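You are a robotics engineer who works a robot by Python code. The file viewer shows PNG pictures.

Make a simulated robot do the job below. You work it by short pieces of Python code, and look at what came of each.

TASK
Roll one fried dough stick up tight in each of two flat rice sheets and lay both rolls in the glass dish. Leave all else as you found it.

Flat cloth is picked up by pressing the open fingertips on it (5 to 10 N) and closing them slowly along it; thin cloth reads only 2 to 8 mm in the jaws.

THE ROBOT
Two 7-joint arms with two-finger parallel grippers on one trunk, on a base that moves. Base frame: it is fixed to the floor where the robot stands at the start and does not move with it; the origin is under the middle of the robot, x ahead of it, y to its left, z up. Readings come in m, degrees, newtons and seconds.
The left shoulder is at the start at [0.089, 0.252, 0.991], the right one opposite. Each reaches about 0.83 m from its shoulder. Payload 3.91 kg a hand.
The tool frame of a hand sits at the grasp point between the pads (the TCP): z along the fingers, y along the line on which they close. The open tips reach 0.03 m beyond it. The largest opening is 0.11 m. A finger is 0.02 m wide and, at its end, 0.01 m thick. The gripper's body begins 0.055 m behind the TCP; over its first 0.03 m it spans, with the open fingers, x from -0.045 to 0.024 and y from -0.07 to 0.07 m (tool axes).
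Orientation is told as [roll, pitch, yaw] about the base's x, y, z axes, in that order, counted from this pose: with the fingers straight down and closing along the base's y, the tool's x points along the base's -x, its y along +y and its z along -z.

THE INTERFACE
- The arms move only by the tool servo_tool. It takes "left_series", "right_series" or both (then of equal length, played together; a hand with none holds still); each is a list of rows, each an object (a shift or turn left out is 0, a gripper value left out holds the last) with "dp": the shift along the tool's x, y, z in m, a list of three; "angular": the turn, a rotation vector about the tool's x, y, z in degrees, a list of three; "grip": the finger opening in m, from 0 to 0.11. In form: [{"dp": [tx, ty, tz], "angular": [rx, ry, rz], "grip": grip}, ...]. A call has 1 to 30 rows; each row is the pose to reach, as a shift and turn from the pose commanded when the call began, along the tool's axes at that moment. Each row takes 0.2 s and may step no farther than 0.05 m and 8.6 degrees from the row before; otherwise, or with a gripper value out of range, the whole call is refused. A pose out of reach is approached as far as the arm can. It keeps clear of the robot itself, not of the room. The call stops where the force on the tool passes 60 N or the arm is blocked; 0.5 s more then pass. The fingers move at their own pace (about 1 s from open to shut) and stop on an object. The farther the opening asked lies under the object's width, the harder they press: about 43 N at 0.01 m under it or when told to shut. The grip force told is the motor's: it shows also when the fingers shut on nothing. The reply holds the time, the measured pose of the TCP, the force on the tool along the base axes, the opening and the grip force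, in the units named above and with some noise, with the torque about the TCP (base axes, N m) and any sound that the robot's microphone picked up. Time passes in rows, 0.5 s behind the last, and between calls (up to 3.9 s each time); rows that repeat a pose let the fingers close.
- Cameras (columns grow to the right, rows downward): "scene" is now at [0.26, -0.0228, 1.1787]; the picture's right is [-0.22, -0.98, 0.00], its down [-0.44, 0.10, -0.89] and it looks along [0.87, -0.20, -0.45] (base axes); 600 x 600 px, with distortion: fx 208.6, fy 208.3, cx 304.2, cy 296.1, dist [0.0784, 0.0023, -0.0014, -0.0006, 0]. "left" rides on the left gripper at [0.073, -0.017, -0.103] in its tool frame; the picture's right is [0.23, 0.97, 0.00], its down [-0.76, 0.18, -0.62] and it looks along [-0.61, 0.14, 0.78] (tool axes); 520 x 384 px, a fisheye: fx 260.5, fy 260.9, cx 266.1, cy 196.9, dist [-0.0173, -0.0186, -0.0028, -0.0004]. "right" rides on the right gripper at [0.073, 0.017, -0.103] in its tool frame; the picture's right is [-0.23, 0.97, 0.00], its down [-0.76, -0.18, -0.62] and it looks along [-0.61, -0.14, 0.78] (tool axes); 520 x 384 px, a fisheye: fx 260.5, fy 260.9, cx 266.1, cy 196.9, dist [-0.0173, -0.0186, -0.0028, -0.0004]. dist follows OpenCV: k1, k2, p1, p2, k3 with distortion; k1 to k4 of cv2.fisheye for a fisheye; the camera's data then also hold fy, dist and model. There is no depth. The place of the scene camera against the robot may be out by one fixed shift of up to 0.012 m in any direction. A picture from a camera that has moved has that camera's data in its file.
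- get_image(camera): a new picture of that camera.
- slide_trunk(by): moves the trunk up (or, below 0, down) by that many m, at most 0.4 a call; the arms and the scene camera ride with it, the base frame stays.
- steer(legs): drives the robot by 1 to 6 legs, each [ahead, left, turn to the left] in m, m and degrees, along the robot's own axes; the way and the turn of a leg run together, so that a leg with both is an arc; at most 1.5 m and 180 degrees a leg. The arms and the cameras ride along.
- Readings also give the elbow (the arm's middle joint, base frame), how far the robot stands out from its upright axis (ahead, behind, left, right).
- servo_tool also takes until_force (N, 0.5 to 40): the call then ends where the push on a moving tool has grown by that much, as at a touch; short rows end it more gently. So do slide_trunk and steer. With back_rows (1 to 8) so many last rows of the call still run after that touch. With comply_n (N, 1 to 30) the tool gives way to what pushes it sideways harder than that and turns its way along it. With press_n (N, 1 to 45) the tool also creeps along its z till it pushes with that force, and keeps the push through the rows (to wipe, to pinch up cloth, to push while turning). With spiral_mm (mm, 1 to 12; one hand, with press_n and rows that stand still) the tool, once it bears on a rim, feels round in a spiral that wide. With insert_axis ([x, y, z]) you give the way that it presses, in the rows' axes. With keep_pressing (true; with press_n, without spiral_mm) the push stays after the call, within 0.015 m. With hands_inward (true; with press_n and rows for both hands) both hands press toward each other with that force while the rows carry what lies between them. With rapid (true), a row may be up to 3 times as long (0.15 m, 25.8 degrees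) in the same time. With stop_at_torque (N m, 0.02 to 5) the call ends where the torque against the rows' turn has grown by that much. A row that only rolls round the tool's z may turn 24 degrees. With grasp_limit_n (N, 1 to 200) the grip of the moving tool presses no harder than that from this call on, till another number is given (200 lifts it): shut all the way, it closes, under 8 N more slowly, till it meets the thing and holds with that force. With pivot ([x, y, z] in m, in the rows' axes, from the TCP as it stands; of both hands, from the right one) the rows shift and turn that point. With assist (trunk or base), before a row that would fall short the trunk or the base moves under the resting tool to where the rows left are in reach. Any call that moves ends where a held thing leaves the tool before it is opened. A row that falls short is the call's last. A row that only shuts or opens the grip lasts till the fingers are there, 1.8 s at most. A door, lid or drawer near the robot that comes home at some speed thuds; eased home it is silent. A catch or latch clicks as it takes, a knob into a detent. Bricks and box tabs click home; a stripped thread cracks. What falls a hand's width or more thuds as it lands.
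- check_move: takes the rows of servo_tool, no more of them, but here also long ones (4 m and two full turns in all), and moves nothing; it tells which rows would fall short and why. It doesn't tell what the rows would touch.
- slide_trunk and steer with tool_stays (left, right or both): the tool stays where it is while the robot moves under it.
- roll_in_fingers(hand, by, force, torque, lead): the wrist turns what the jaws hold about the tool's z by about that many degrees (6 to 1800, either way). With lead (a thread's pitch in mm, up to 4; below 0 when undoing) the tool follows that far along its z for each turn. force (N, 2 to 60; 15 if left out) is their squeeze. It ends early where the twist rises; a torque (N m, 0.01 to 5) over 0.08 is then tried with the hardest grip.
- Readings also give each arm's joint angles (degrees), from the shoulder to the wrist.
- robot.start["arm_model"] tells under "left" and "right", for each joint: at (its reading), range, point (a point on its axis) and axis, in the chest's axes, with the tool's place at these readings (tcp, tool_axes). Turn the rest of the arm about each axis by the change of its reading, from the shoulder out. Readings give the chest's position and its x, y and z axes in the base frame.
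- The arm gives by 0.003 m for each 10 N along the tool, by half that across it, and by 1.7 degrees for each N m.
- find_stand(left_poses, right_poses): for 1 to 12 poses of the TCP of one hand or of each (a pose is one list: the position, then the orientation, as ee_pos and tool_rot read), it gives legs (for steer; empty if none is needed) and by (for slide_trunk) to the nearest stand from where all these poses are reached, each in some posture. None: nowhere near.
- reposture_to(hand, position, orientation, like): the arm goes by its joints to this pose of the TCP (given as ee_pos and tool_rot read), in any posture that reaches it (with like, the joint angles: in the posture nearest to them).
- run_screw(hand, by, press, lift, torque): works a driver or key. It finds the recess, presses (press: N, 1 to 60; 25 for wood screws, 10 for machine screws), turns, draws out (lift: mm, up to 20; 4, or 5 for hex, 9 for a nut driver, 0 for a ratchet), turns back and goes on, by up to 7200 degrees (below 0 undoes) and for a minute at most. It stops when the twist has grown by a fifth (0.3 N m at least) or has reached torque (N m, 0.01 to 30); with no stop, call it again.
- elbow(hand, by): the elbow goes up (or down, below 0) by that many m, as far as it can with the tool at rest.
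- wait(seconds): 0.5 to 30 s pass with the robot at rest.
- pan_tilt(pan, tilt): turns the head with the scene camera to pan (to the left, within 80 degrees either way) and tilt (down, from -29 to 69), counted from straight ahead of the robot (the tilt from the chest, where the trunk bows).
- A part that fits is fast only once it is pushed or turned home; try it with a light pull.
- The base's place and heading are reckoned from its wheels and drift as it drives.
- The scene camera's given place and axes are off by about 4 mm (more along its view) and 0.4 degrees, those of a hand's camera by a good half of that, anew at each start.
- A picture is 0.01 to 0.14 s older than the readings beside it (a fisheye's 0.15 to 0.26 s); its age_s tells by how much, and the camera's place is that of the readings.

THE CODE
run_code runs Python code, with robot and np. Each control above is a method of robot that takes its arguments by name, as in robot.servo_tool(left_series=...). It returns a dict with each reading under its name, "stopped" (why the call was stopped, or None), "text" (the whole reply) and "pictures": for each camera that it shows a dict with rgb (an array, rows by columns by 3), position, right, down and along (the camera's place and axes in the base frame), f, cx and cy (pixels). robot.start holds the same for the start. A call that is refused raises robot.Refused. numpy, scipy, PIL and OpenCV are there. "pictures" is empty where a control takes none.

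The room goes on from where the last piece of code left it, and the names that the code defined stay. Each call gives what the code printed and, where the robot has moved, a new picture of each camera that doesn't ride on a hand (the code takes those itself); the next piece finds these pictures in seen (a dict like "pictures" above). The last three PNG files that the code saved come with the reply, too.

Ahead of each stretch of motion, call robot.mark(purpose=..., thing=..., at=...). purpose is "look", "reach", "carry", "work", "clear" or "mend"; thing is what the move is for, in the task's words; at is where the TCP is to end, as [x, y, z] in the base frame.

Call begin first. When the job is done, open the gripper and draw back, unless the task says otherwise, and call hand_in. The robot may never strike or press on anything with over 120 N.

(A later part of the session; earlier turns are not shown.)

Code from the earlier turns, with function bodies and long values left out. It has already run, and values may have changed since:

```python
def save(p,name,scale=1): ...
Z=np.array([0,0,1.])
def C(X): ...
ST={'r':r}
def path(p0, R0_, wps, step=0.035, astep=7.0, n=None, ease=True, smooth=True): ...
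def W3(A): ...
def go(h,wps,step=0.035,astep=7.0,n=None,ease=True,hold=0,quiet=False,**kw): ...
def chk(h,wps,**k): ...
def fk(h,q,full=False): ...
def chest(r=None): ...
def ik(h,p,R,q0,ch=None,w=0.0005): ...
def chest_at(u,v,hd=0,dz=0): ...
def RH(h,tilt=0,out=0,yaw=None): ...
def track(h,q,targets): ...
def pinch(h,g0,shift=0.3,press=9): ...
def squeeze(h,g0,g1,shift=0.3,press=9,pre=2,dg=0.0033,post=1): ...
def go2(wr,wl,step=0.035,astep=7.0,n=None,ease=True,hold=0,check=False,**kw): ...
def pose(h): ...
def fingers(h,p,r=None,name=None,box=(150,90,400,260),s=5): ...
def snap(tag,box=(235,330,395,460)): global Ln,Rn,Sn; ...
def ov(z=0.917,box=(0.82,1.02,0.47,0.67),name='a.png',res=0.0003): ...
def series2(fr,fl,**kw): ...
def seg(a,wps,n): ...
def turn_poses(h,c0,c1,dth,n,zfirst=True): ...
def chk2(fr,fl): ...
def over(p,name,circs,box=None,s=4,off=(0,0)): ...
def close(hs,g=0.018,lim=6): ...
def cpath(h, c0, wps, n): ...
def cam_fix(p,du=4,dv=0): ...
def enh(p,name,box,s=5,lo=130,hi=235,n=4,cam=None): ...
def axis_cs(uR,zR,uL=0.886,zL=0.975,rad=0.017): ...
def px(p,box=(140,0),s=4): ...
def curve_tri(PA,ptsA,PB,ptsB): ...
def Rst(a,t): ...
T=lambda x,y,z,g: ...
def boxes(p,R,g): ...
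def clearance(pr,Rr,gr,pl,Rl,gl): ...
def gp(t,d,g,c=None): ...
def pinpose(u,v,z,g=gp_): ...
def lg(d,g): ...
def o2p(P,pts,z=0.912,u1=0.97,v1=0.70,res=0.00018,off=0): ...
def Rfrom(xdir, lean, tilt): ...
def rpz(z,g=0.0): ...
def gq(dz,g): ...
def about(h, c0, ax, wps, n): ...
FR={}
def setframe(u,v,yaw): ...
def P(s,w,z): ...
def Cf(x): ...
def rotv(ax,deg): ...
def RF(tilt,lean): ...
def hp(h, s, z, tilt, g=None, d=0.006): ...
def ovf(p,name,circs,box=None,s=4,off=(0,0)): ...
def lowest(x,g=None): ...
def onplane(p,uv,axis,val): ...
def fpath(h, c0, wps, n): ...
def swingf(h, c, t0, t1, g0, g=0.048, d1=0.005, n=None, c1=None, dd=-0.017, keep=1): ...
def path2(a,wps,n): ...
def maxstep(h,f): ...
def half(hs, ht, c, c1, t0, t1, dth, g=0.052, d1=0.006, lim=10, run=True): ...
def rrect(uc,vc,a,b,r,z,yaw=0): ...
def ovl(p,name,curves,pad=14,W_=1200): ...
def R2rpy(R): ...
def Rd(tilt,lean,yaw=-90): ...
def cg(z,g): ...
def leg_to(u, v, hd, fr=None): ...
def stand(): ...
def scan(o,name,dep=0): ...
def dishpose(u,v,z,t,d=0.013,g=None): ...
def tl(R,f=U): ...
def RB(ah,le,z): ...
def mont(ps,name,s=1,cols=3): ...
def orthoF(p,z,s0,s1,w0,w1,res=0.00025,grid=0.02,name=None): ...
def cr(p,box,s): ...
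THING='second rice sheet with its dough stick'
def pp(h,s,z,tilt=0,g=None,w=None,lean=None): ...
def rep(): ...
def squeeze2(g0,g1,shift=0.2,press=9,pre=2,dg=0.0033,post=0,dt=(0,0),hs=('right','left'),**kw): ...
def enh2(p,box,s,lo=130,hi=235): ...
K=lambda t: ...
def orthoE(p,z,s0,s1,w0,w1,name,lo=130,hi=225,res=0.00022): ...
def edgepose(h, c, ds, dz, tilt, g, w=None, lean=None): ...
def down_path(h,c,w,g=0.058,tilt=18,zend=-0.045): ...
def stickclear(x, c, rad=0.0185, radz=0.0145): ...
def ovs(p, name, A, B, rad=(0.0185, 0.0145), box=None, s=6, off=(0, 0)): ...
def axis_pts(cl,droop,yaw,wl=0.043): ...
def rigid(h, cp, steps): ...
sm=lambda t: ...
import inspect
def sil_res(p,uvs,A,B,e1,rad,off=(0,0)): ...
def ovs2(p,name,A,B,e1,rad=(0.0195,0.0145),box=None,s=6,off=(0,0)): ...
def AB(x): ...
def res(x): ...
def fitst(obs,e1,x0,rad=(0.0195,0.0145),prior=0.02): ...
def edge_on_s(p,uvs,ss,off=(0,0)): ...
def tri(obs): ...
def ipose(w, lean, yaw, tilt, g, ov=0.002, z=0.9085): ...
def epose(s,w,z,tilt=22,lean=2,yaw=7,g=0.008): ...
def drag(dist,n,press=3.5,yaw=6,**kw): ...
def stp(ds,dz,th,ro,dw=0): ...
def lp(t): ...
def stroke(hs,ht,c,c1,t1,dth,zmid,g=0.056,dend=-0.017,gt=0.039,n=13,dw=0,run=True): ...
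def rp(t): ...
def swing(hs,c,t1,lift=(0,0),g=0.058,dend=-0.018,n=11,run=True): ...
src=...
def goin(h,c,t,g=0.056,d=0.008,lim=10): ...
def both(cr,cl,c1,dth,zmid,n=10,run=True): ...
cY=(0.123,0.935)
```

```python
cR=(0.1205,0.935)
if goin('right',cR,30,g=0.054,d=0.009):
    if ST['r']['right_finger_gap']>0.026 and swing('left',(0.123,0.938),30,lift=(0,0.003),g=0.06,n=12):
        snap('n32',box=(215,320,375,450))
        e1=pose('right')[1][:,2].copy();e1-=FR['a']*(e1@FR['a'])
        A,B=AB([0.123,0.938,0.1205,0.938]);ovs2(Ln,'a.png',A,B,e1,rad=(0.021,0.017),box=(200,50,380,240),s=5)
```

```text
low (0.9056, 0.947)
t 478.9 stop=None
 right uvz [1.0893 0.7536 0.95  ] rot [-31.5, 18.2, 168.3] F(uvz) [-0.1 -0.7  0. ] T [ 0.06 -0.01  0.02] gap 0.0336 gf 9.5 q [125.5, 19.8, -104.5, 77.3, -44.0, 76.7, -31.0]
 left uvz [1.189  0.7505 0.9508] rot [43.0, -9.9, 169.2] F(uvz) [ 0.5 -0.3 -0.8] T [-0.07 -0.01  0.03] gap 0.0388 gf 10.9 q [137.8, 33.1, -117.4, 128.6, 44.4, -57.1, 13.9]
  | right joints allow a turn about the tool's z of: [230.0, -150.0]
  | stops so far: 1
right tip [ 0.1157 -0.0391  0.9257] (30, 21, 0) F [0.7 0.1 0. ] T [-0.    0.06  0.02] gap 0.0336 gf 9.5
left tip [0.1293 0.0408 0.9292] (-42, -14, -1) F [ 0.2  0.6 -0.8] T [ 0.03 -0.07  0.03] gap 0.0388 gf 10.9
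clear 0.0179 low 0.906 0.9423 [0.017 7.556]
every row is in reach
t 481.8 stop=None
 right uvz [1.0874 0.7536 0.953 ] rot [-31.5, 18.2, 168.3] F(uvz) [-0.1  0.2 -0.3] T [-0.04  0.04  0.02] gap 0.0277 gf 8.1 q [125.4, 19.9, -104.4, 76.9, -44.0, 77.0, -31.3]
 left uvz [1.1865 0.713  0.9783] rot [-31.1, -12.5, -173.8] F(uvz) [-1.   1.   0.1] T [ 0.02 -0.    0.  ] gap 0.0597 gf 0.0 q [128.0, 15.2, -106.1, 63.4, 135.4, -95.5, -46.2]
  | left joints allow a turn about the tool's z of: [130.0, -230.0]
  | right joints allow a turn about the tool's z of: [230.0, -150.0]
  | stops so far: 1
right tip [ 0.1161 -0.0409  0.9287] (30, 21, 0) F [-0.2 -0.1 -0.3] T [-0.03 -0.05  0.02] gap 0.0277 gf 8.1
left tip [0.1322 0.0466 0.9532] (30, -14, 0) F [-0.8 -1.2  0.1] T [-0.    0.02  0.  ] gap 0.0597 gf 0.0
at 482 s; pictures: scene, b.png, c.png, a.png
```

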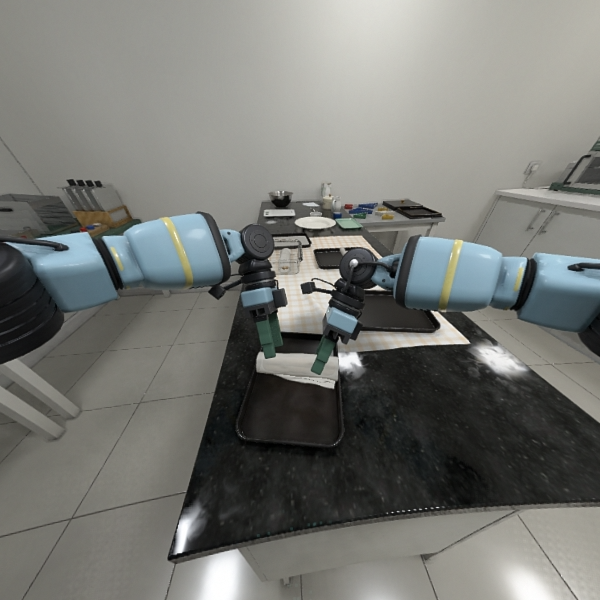

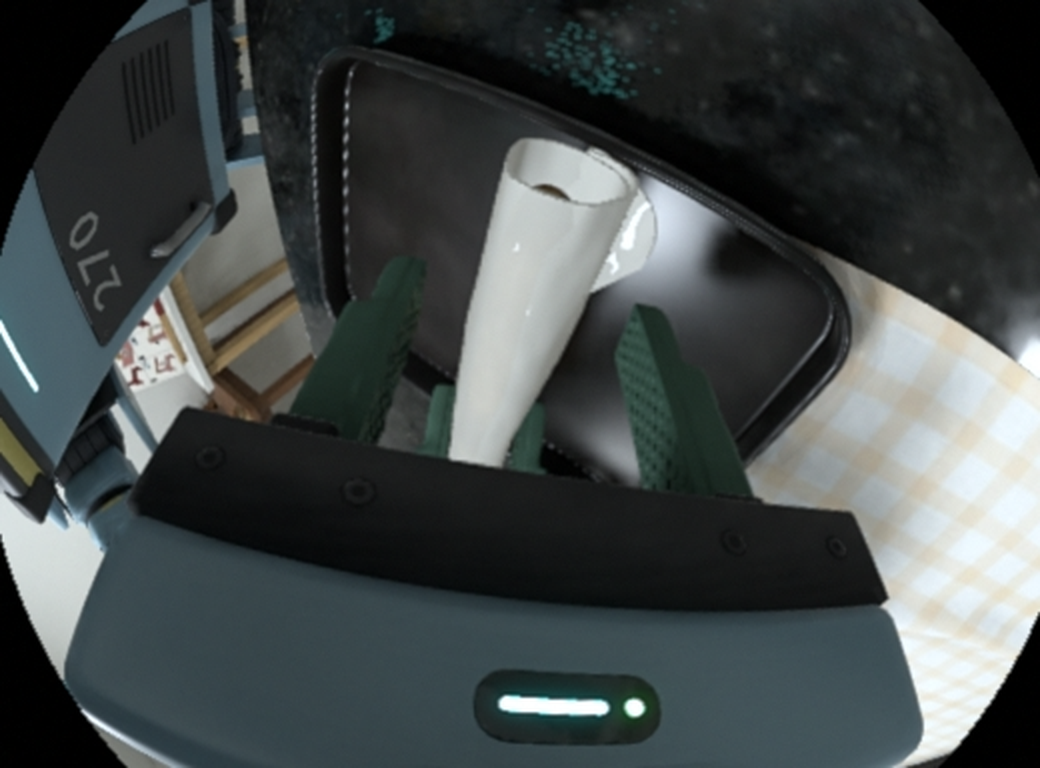

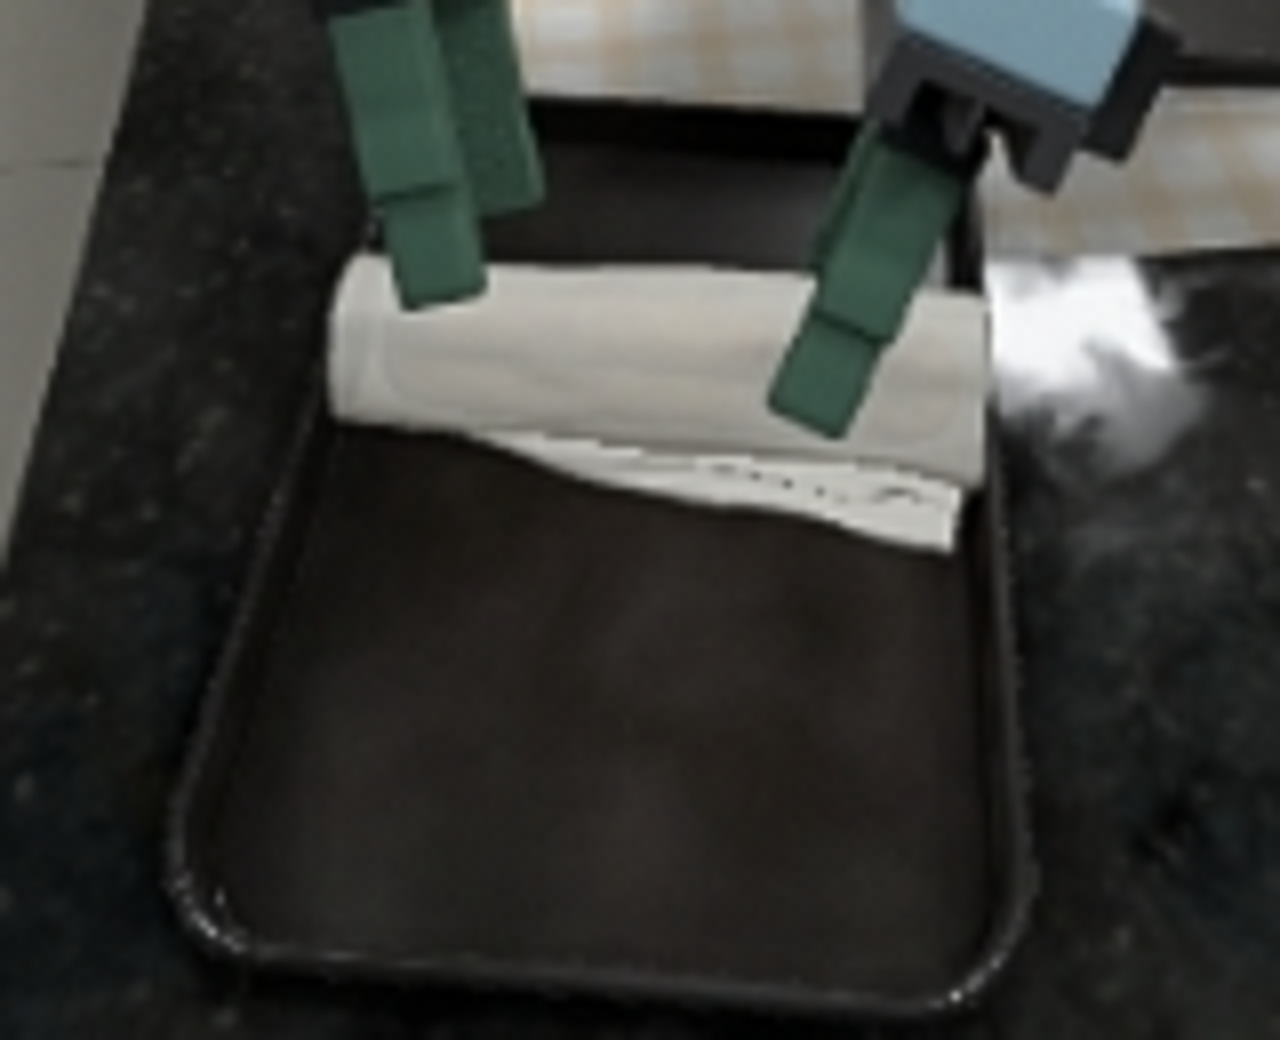

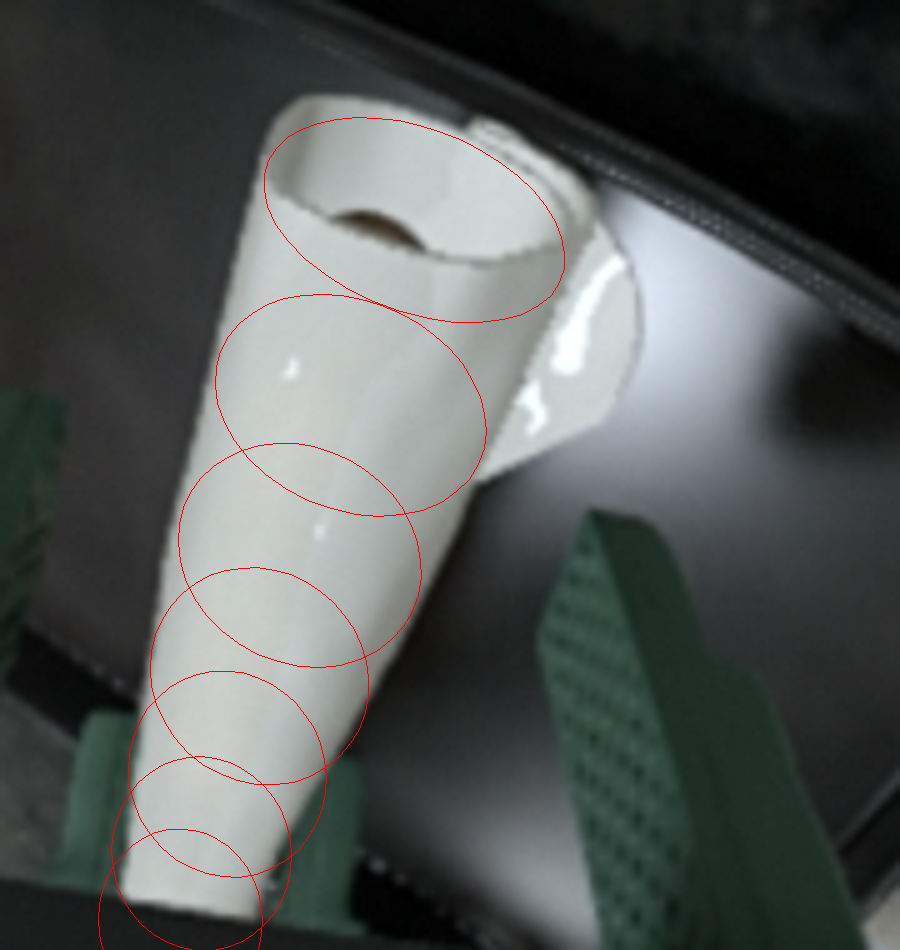

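```python
cL=(0.120,0.933);cR=(0.119,0.934)
if goin('left',cL,28,g=0.052,d=0.008):
    if ST['r']['left_finger_gap']>0.026:
        both(cR,cL,(0.120,0.935),-70,0.931,n=11)
snap('n33',box=(215,320,375,450))
```

```text
low (0.9069, 0.9608)
t 485.1 stop=None
 right uvz [1.0874 0.754  0.9534] rot [-31.4, 18.2, 168.3] F(uvz) [ 0.3 -0.2 -0.9] T [-0.06  0.03 -0.02] gap 0.0277 gf 8.2 q [125.9, 19.8, -105.4, 77.0, -43.3, 76.5, -31.7]
 left uvz [1.184  0.7312 0.9512] rot [-28.7, -12.1, -174.4] F(uvz) [ 0.4 -0.2  0.7] T [ 0.03  0.   -0.02] gap 0.0282 gf 5.7 q [128.1, 17.1, -109.1, 71.3, 134.1, -88.2, -44.2]
  | left joints allow a turn about the tool's z of: [140.0, -230.0]
  | stops so far: 1
right tip [ 0.1158 -0.041   0.9291] (30, 21, 0) F [ 0.1  0.3 -0.9] T [-0.02 -0.07 -0.02] gap 0.0277 gf 8.2
left tip [0.116  0.0403 0.9255] (28, -14, 0) F [0.1 0.4 0.7] T [-0.01  0.03 -0.02] gap 0.0282 gf 5.7
clear 0.0247 low 0.9107 0.9333 [3.000e-03 7.933e+00]
every row is in reach
t 487.8 stop=None
 right uvz [1.094  0.7779 0.951 ] rot [42.0, 15.6, -167.7] F(uvz) [-1.5 -0.1  0.2] T [-0.05  0.   -0.03] gap 0.0276 gf 7.7 q [142.8, 21.7, -121.0, 127.4, -135.7, 57.5, 34.2]
 left uvz [1.1893 0.7538 0.9496] rot [43.0, -10.5, 169.7] F(uvz) [ 0.   0.5 -0.7] T [ 0.   -0.04  0.01] gap 0.0283 gf 6.4 q [141.5, 31.4, -121.6, 129.4, 43.2, -54.7, 18.8]
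  | left joints allow a turn about the tool's z of: [220.0, -250.0]
  | right joints allow a turn about the tool's z of: [200.0, -250.0]
  | stops so far: 1
right tip [ 0.1231 -0.0403  0.9295] (-40, 20, 0) F [ 0.4 -1.4  0.2] T [ 0.01 -0.05 -0.03] gap 0.0276 gf 7.7
left tip [0.126  0.0402 0.928 ] (-42, -14, 0) F [-0.5 -0.1 -0.7] T [0.04 0.01 0.01] gap 0.0283 gf 6.4
at 488 s; pictures: scene, a.png, b.png, c.png
```

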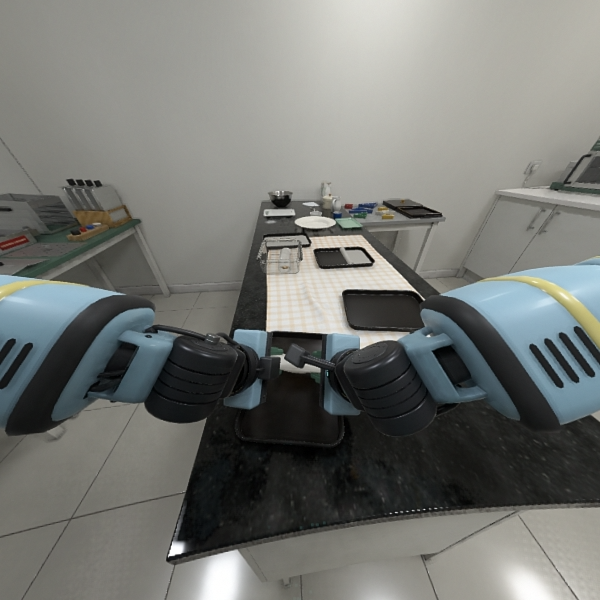

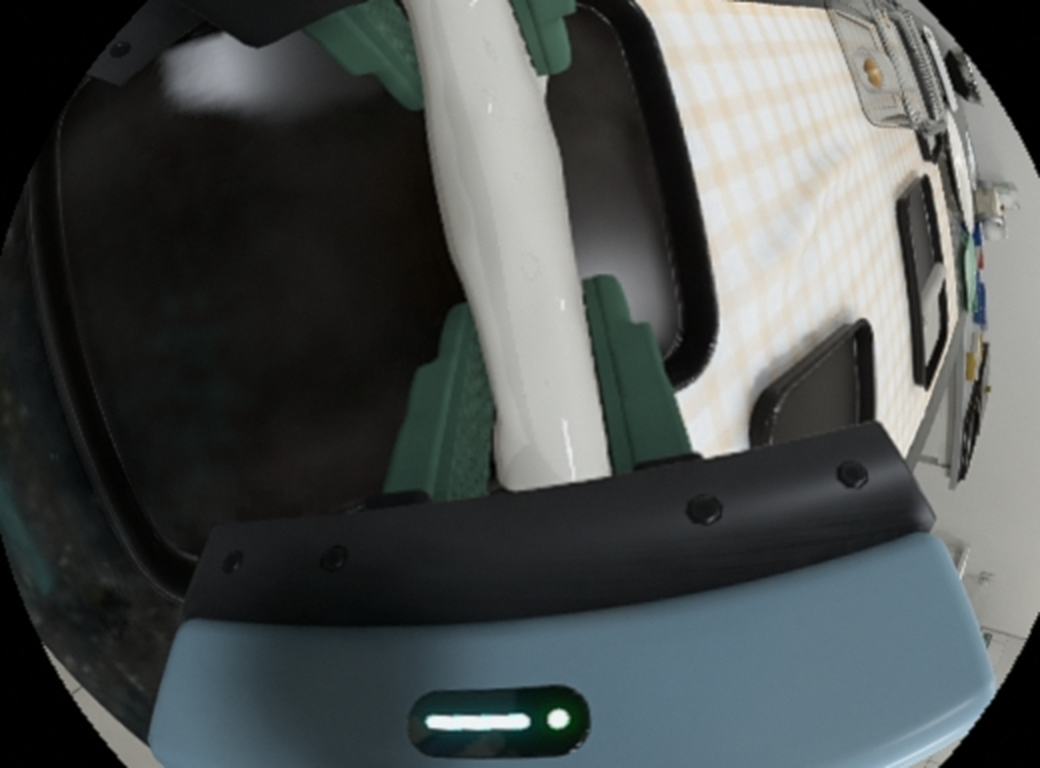

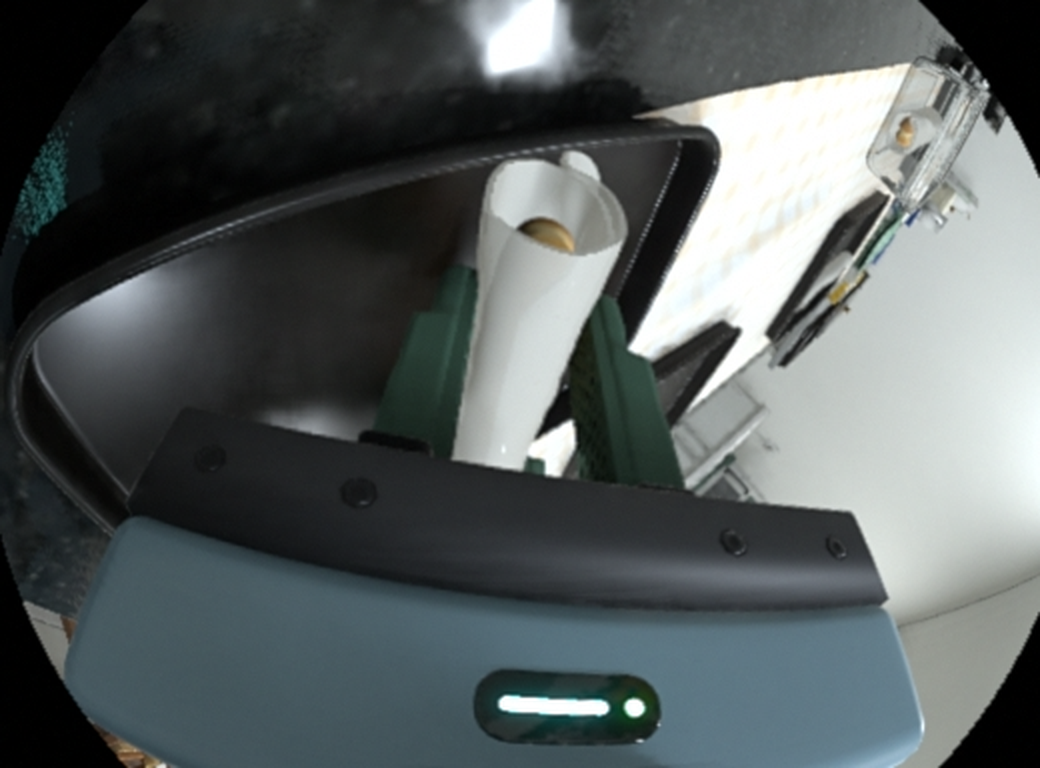

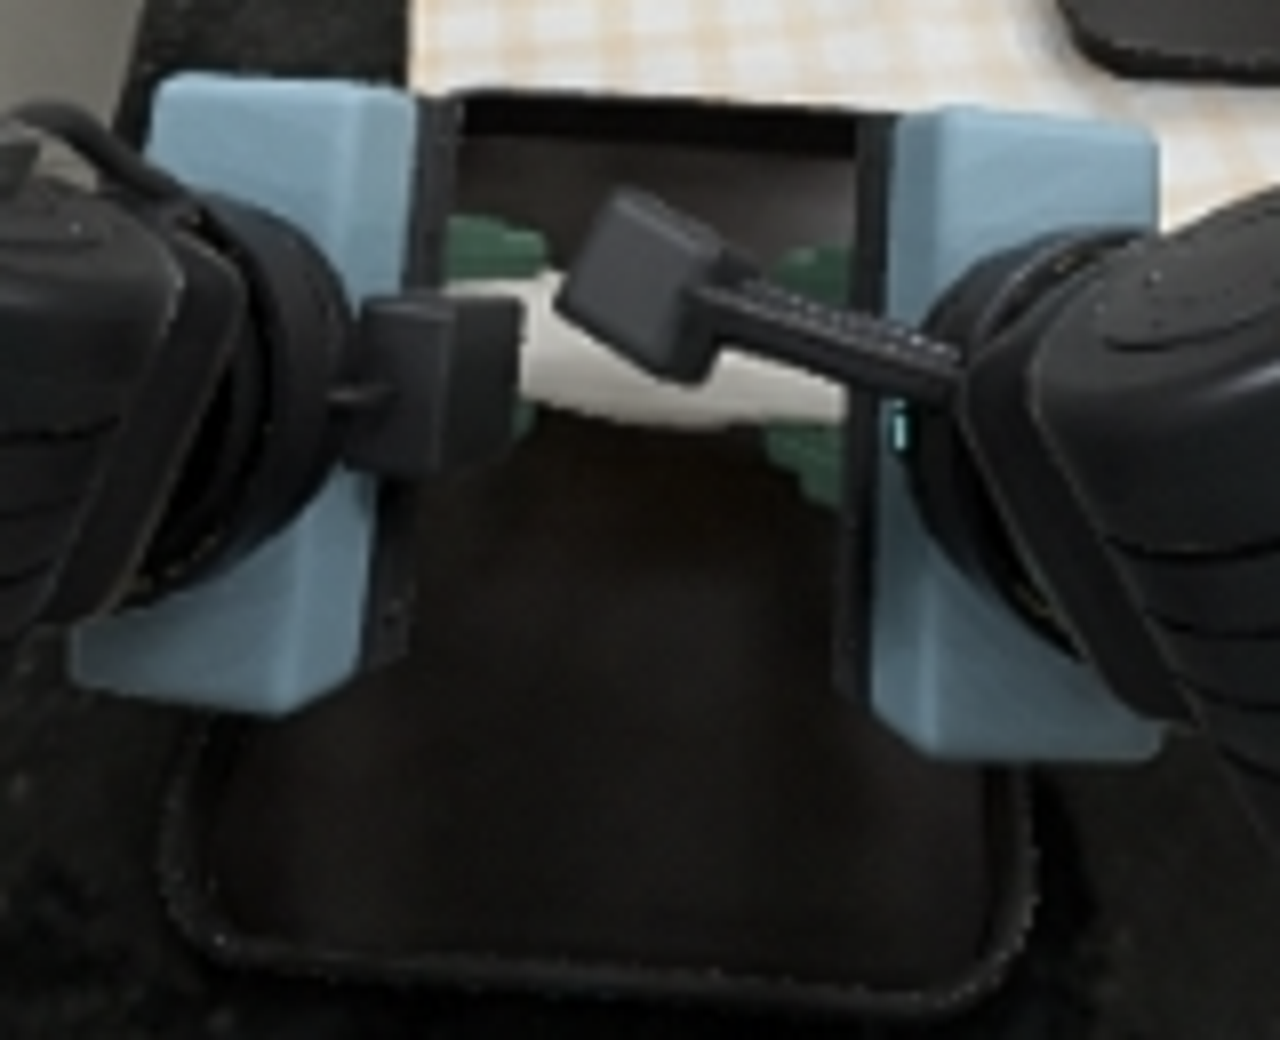

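```python
cZ=(0.120,0.938)
if swing('right',cZ,30,lift=(0,0.003),g=0.06,n=12):
    snap('n34',box=(215,320,375,450))
    e1=pose('left')[1][:,2].copy();e1-=FR['a']*(e1@FR['a']);A,B=AB([*cZ,*cZ]);ovs2(Rn,'a.png',A,B,e1,rad=(0.021,0.017),box=(180,0,360,250),s=4)
    enh(Rn,'b.png',(180,0,360,250),s=4,lo=100,hi=215)
```

```text
clear 0.0233 low 0.9099 0.9361 [0.016 7.333]
every row is in reach
t 490.6 stop=None
 right uvz [1.0734 0.7429 0.9792] rot [-31.6, 18.5, 168.5] F(uvz) [-0.6 -0.2  0.1] T [ 0.    0.   -0.04] gap 0.0599 gf 0.0 q [128.0, 20.1, -104.1, 73.9, -41.6, 81.0, -33.2]
 left uvz [1.1897 0.7546 0.9525] rot [43.0, -10.5, 169.7] F(uvz) [ 0.  -0.3 -0.7] T [ 0.04 -0.01 -0.01] gap 0.0275 gf 10.5 q [141.8, 31.5, -121.4, 129.5, 43.8, -54.7, 18.5]
  | left joints allow a turn about the tool's z of: [220.0, -250.0]
  | right joints allow a turn about the tool's z of: [230.0, -150.0]
  | stops so far: 1
right tip [ 0.1297 -0.052   0.955 ] (30, 21, 1) F [ 0.3 -0.6  0.1] T [ 0.    0.   -0.04] gap 0.0599 gf 0.0
left tip [0.1251 0.0405 0.9309] (-42, -14, 0) F [ 0.3  0.1 -0.7] T [-0.    0.04 -0.01] gap 0.0275 gf 10.5
at 491 s; pictures: scene, c.png, a.png, b.png
```

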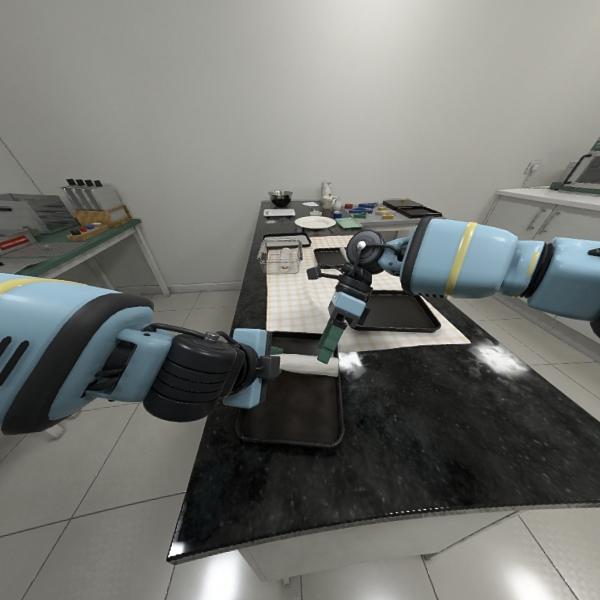

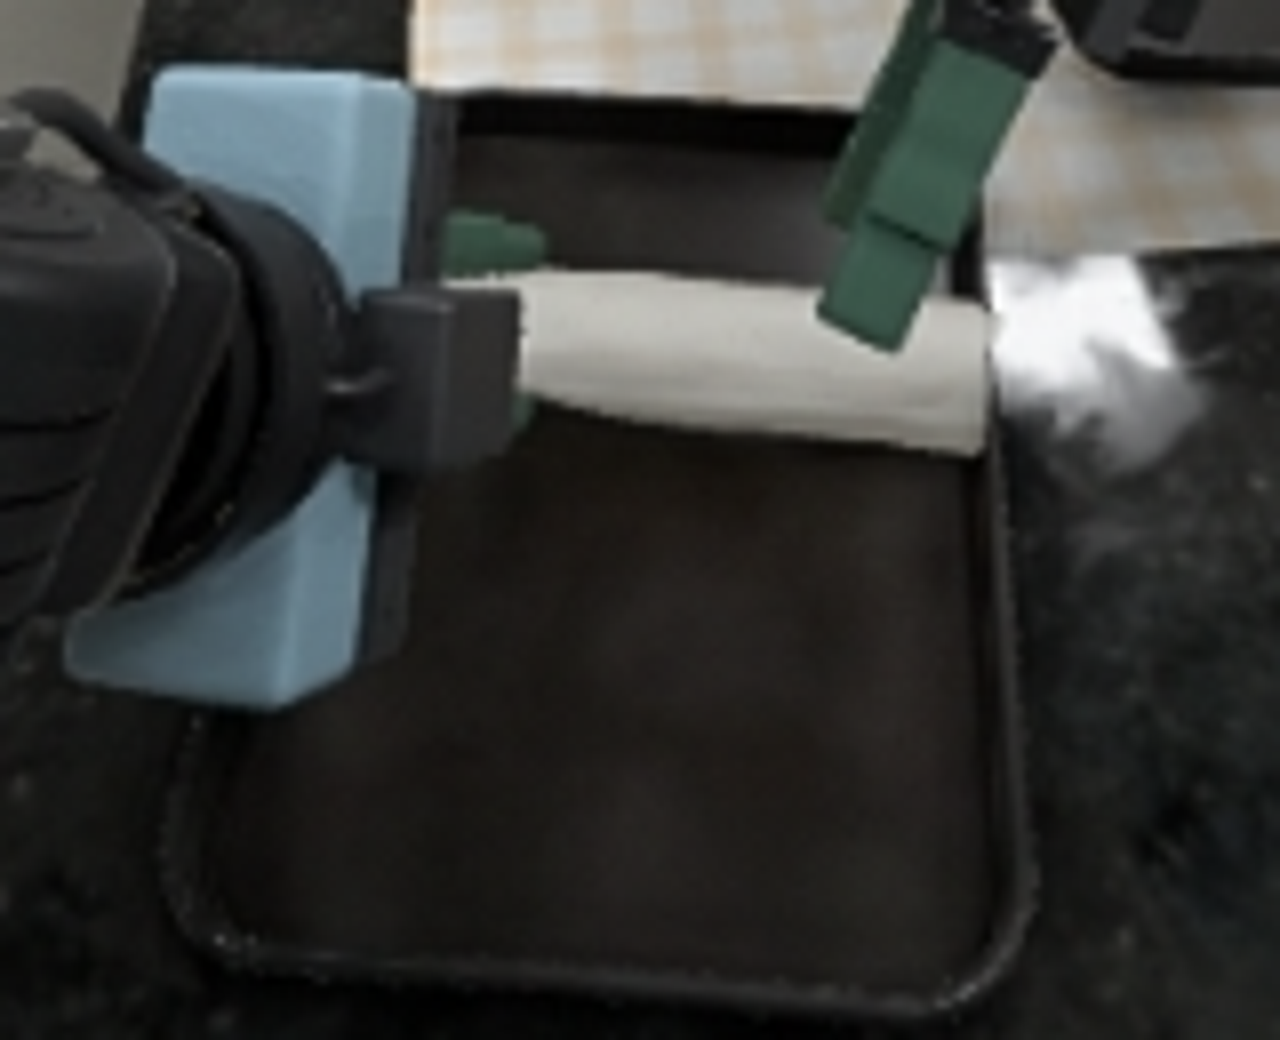

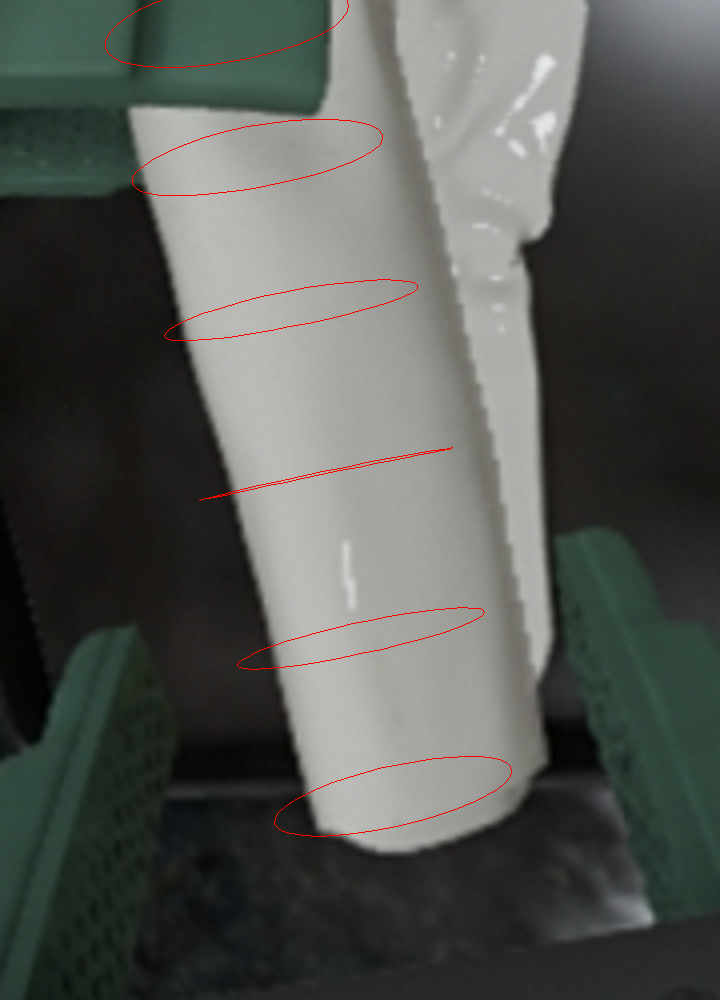

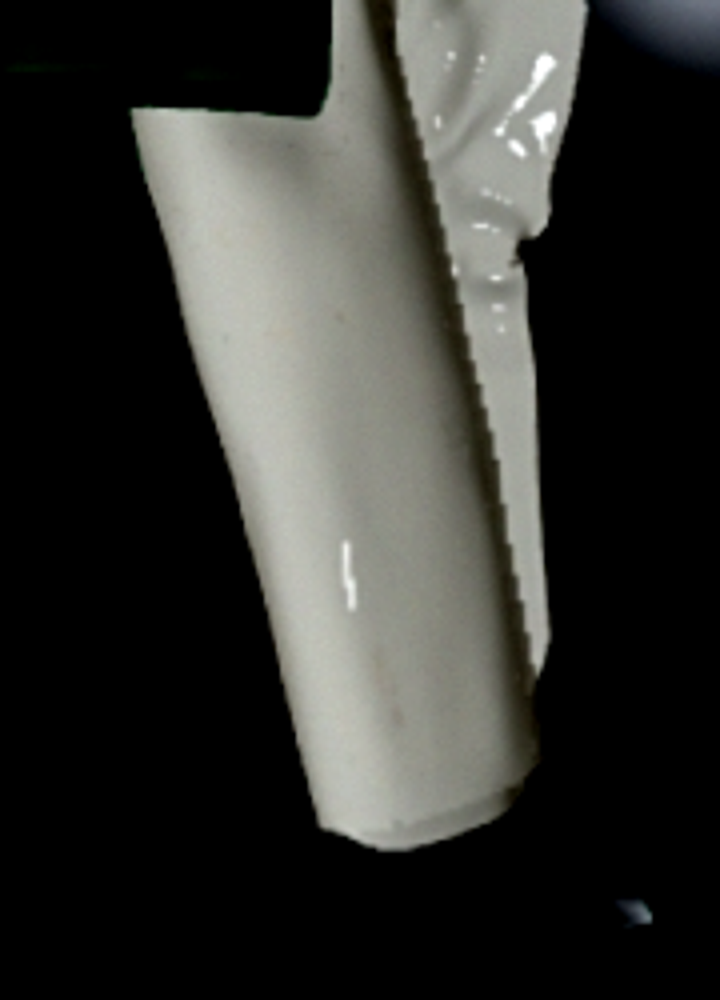

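```python
orthoE(Rn,0.906,0.07,0.2,-0.1,0.1,'a.png',lo=100,hi=215)
save(Ln,'b.png',2)
e1=pose('left')[1][:,2].copy();e1-=FR['a']*(e1@FR['a'])
x=fitst([(Rn,[(180+400/4,50/4),(180+460/4,290/4),(180+510/4,560/4),(180+535/4,700/4),(180+135/4,120/4),(180+230/4,460/4),(180+285/4,680/4),(180+315/4,810/4)],(0,0),1),(Sn,[(215+700/8,320+277/8),(215+800/8,320+286/8),(215+950/8,320+300/8),(215+950/8,320+455/8),(215+750/8,320+435/8)],(0,-2.5),0.6)],e1,[0.12,0.938,0.123,0.933],rad=(0.021,0.018),prior=0.1)
```

```text
[0.123  0.9336 0.1206 0.9277] [ 1.8  1.7  0.6  0.6  2.6  0.4  0.4  0.8 -1.3 -0.4  0.9 -0.2  1.5  0.3
 -0.4 -0.2 -0.5]
at 491 s; pictures: a.png, b.png
```

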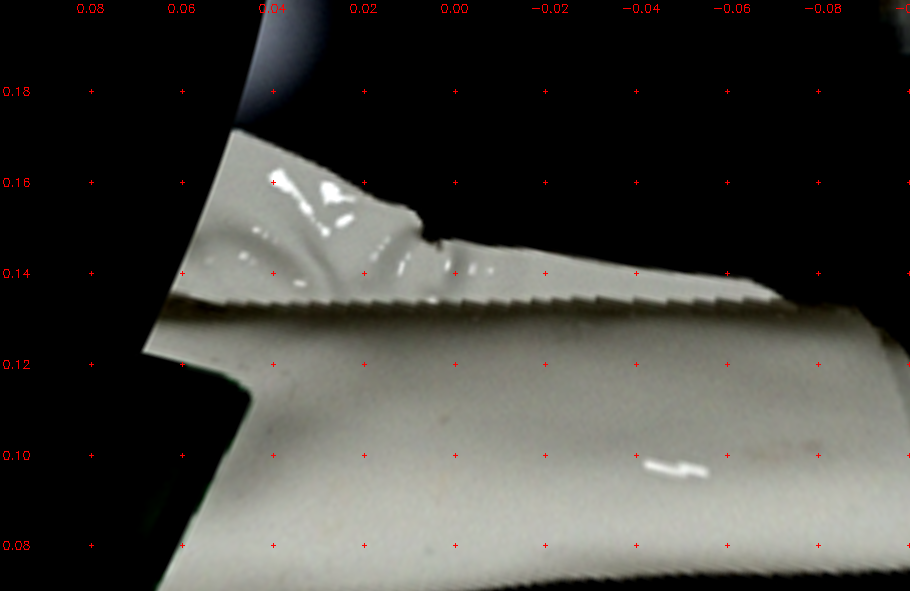

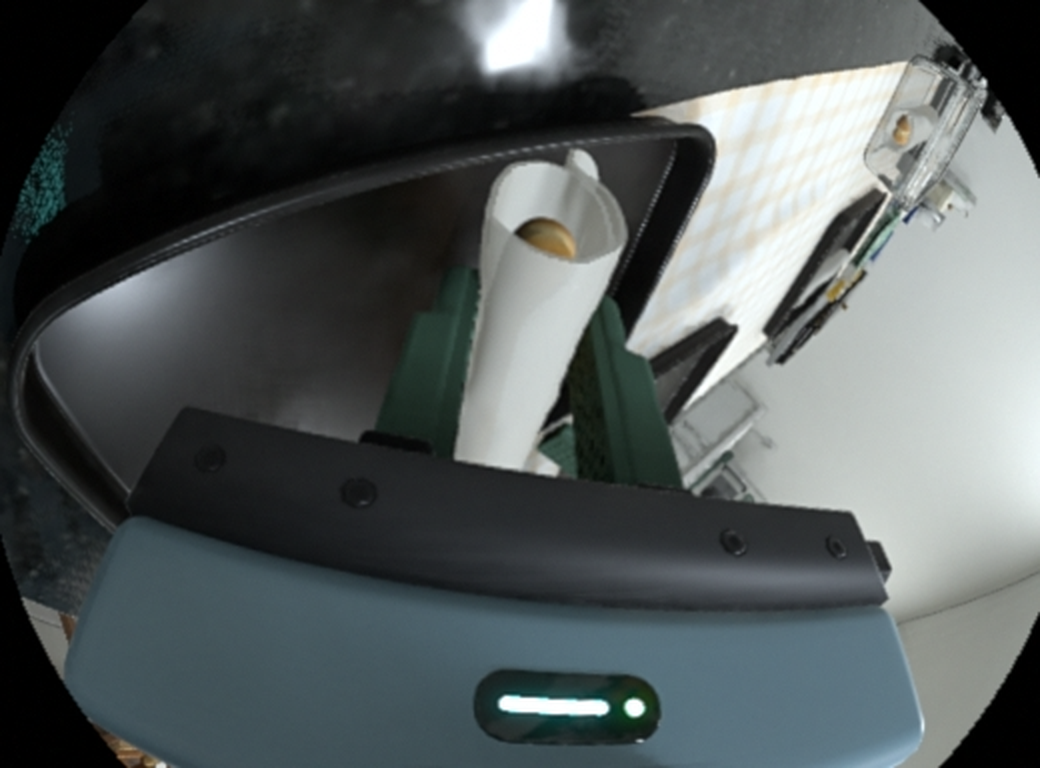

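```python
cp=P(0.121,0.042,0.936);pl,Rl=pose('left');pr,Rr=pose('right')
rv=np.cross((P(0.122,0.042,0.935)-P(0.1225,-0.043,0.929)),FR['a']);rv/=np.linalg.norm(rv)
def lp(t):
    Rk=rotv(rv,4*t);return (cp+Z*0.001*t+Rk@(pl-cp),Rk@Rl)
cR=(0.121,0.935)
xb=hp('right',*cR,29,0.056,0.008)
fl=[lp(t) for t in (0.35,0.75,1,1,1,1)]
fr=[(pr+(xb[0]-pr)*t,xb[1],g_) for t,g_ in ((0.1,0.06),(0.35,0.06),(0.65,0.058),(0.9,0.056),(1,0.052),(1,0.012))]
print(lowest(fl[-1],0.027),min(lowest(x_) for x_ in fr),tl(fl[-1][1],FR['f']))
if chk2(fr,fl):
    robot.mark(purpose='reach',thing=THING+' (next grip for winding)',at=xb[0].tolist())
    series2(fr,fl,grasp_limit_n=10);rep();snap('n35',box=(215,320,375,450))
```

```text
(0.9138, 0.9388) (0.9074, 0.9494) (-43, -17, 4)
every row is in reach
t 493.1 stop=None
 right uvz [1.0911 0.7516 0.9502] rot [-30.6, 17.7, 168.5] F(uvz) [-0.   0.4 -0.3] T [ 0.    0.01 -0.01] gap 0.0399 gf 10.8 q [126.2, 19.3, -105.2, 77.0, -44.2, 76.4, -30.9]
 left uvz [1.1897 0.7536 0.9523] rot [43.5, -14.1, 169.2] F(uvz) [-0.2  0.5 -0.6] T [ 0.   -0.04  0.02] gap 0.0274 gf 10.2 q [140.5, 33.9, -120.7, 129.8, 41.8, -52.3, 19.4]
  | left joints allow a turn about the tool's z of: [230.0, -250.0]
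  | right joints allow a turn about the tool's z of: [230.0, -150.0]
  | stops so far: 1
right tip [ 0.1176 -0.0371  0.9256] (29, 20, 0) F [-0.4 -0.1 -0.3] T [-0.01 -0.   -0.01] gap 0.0399 gf 10.8
left tip [0.126  0.0392 0.9312] (-43, -17, 3) F [-0.4 -0.3 -0.6] T [0.04 0.01 0.02] gap 0.0274 gf 10.2
at 493 s; pictures: scene, a.png, b.png, c.png
```

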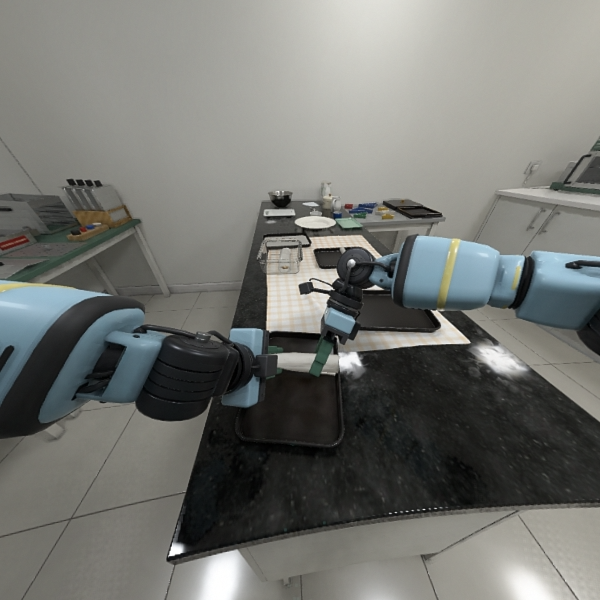

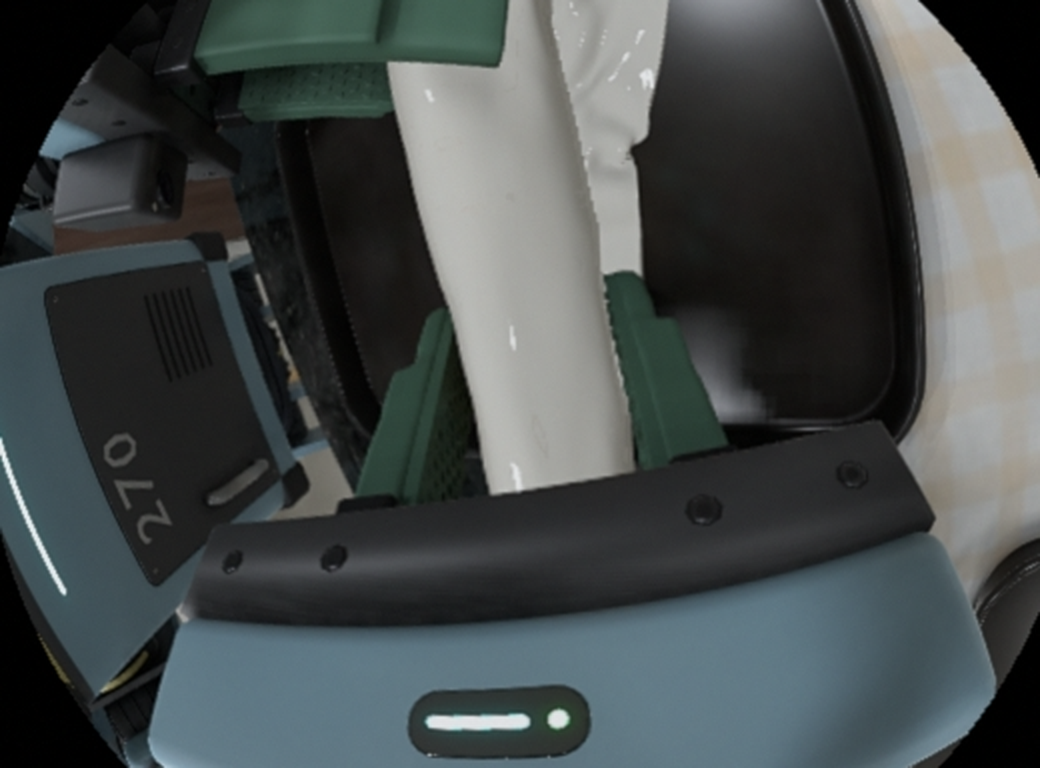

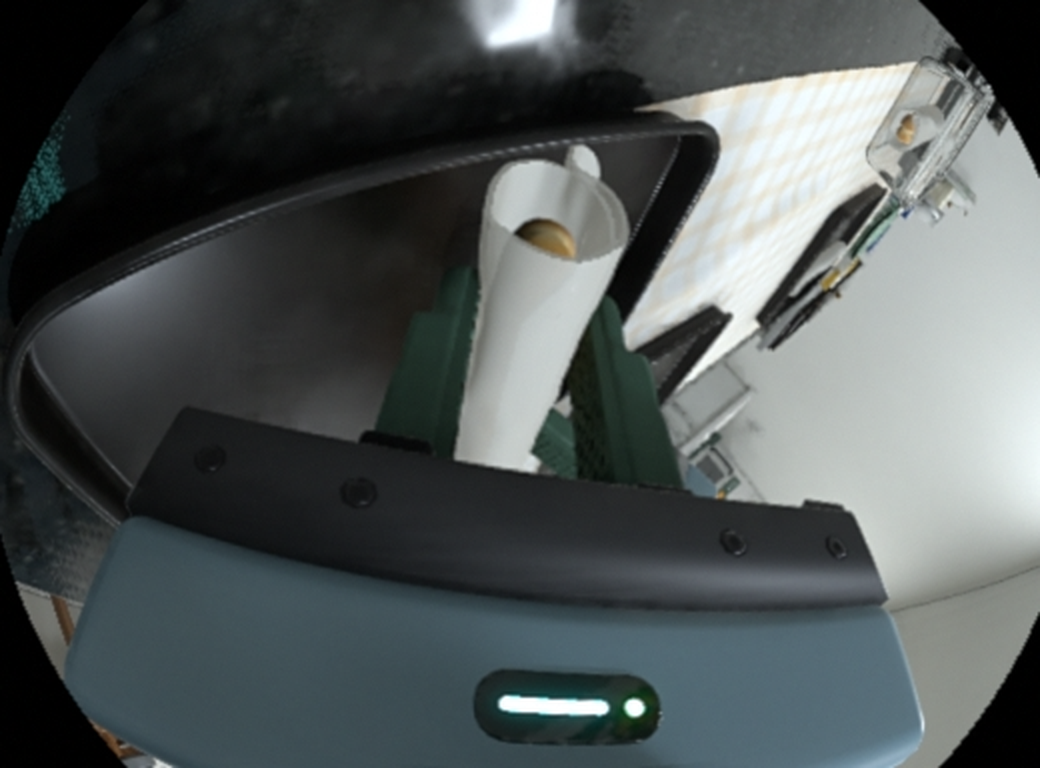

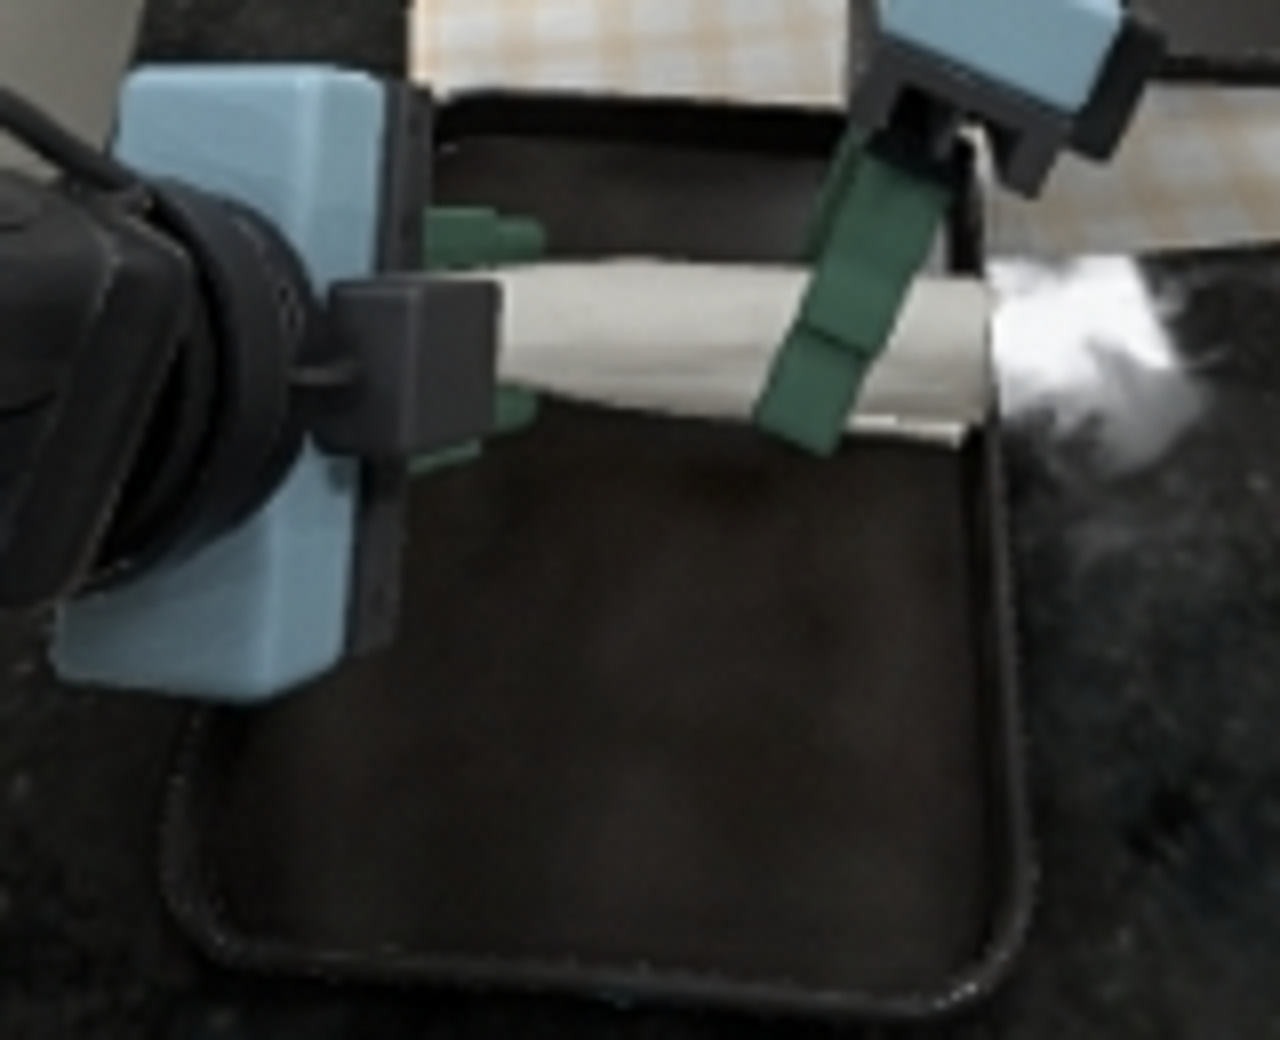

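```python
if swing('left',(0.121,0.938),29,lift=(0,0.002),g=0.06,n=12):
    snap('n36',box=(215,320,375,450))
    e1=pose('right')[1][:,1].copy()
    A,B=AB([0.121,0.937,0.121,0.937]);ovs2(Ln,'a.png',A,B,e1,rad=(0.021,0.017),box=(200,50,380,240),s=5)
    enh(Ln,'b.png',(200,50,380,240),s=5,lo=110,hi=235)
```

```text
clear 0.0147 low 0.9113 0.9414 [0.016 7.556]
every row is in reach
t 495.9 stop=None
 right uvz [1.0902 0.7517 0.9533] rot [-30.6, 17.7, 168.5] F(uvz) [-0.2 -0.2 -1.2] T [ 0.    0.02 -0.01] gap 0.0399 gf 11.0 q [126.0, 19.3, -105.2, 76.9, -44.2, 76.6, -31.1]
 left uvz [1.1855 0.7148 0.9805] rot [-29.8, -12.5, -174.0] F(uvz) [-0.4  0.1 -0.3] T [-0.01  0.   -0.01] gap 0.0596 gf 0.0 q [129.8, 15.7, -108.1, 65.4, 136.5, -93.5, -46.2]
  | left joints allow a turn about the tool's z of: [130.0, -230.0]
  | right joints allow a turn about the tool's z of: [230.0, -150.0]
  | stops so far: 1
right tip [ 0.1177 -0.038   0.9287] (29, 20, 0) F [ 0.2 -0.2 -1.2] T [-0.02 -0.   -0.01] gap 0.0399 gf 11.0
left tip [0.1311 0.0453 0.9551] (29, -14, 0) F [ 0.  -0.4 -0.3] T [ 0.   -0.01 -0.01] gap 0.0596 gf 0.0
at 496 s; pictures: scene, c.png, a.png, b.png
```

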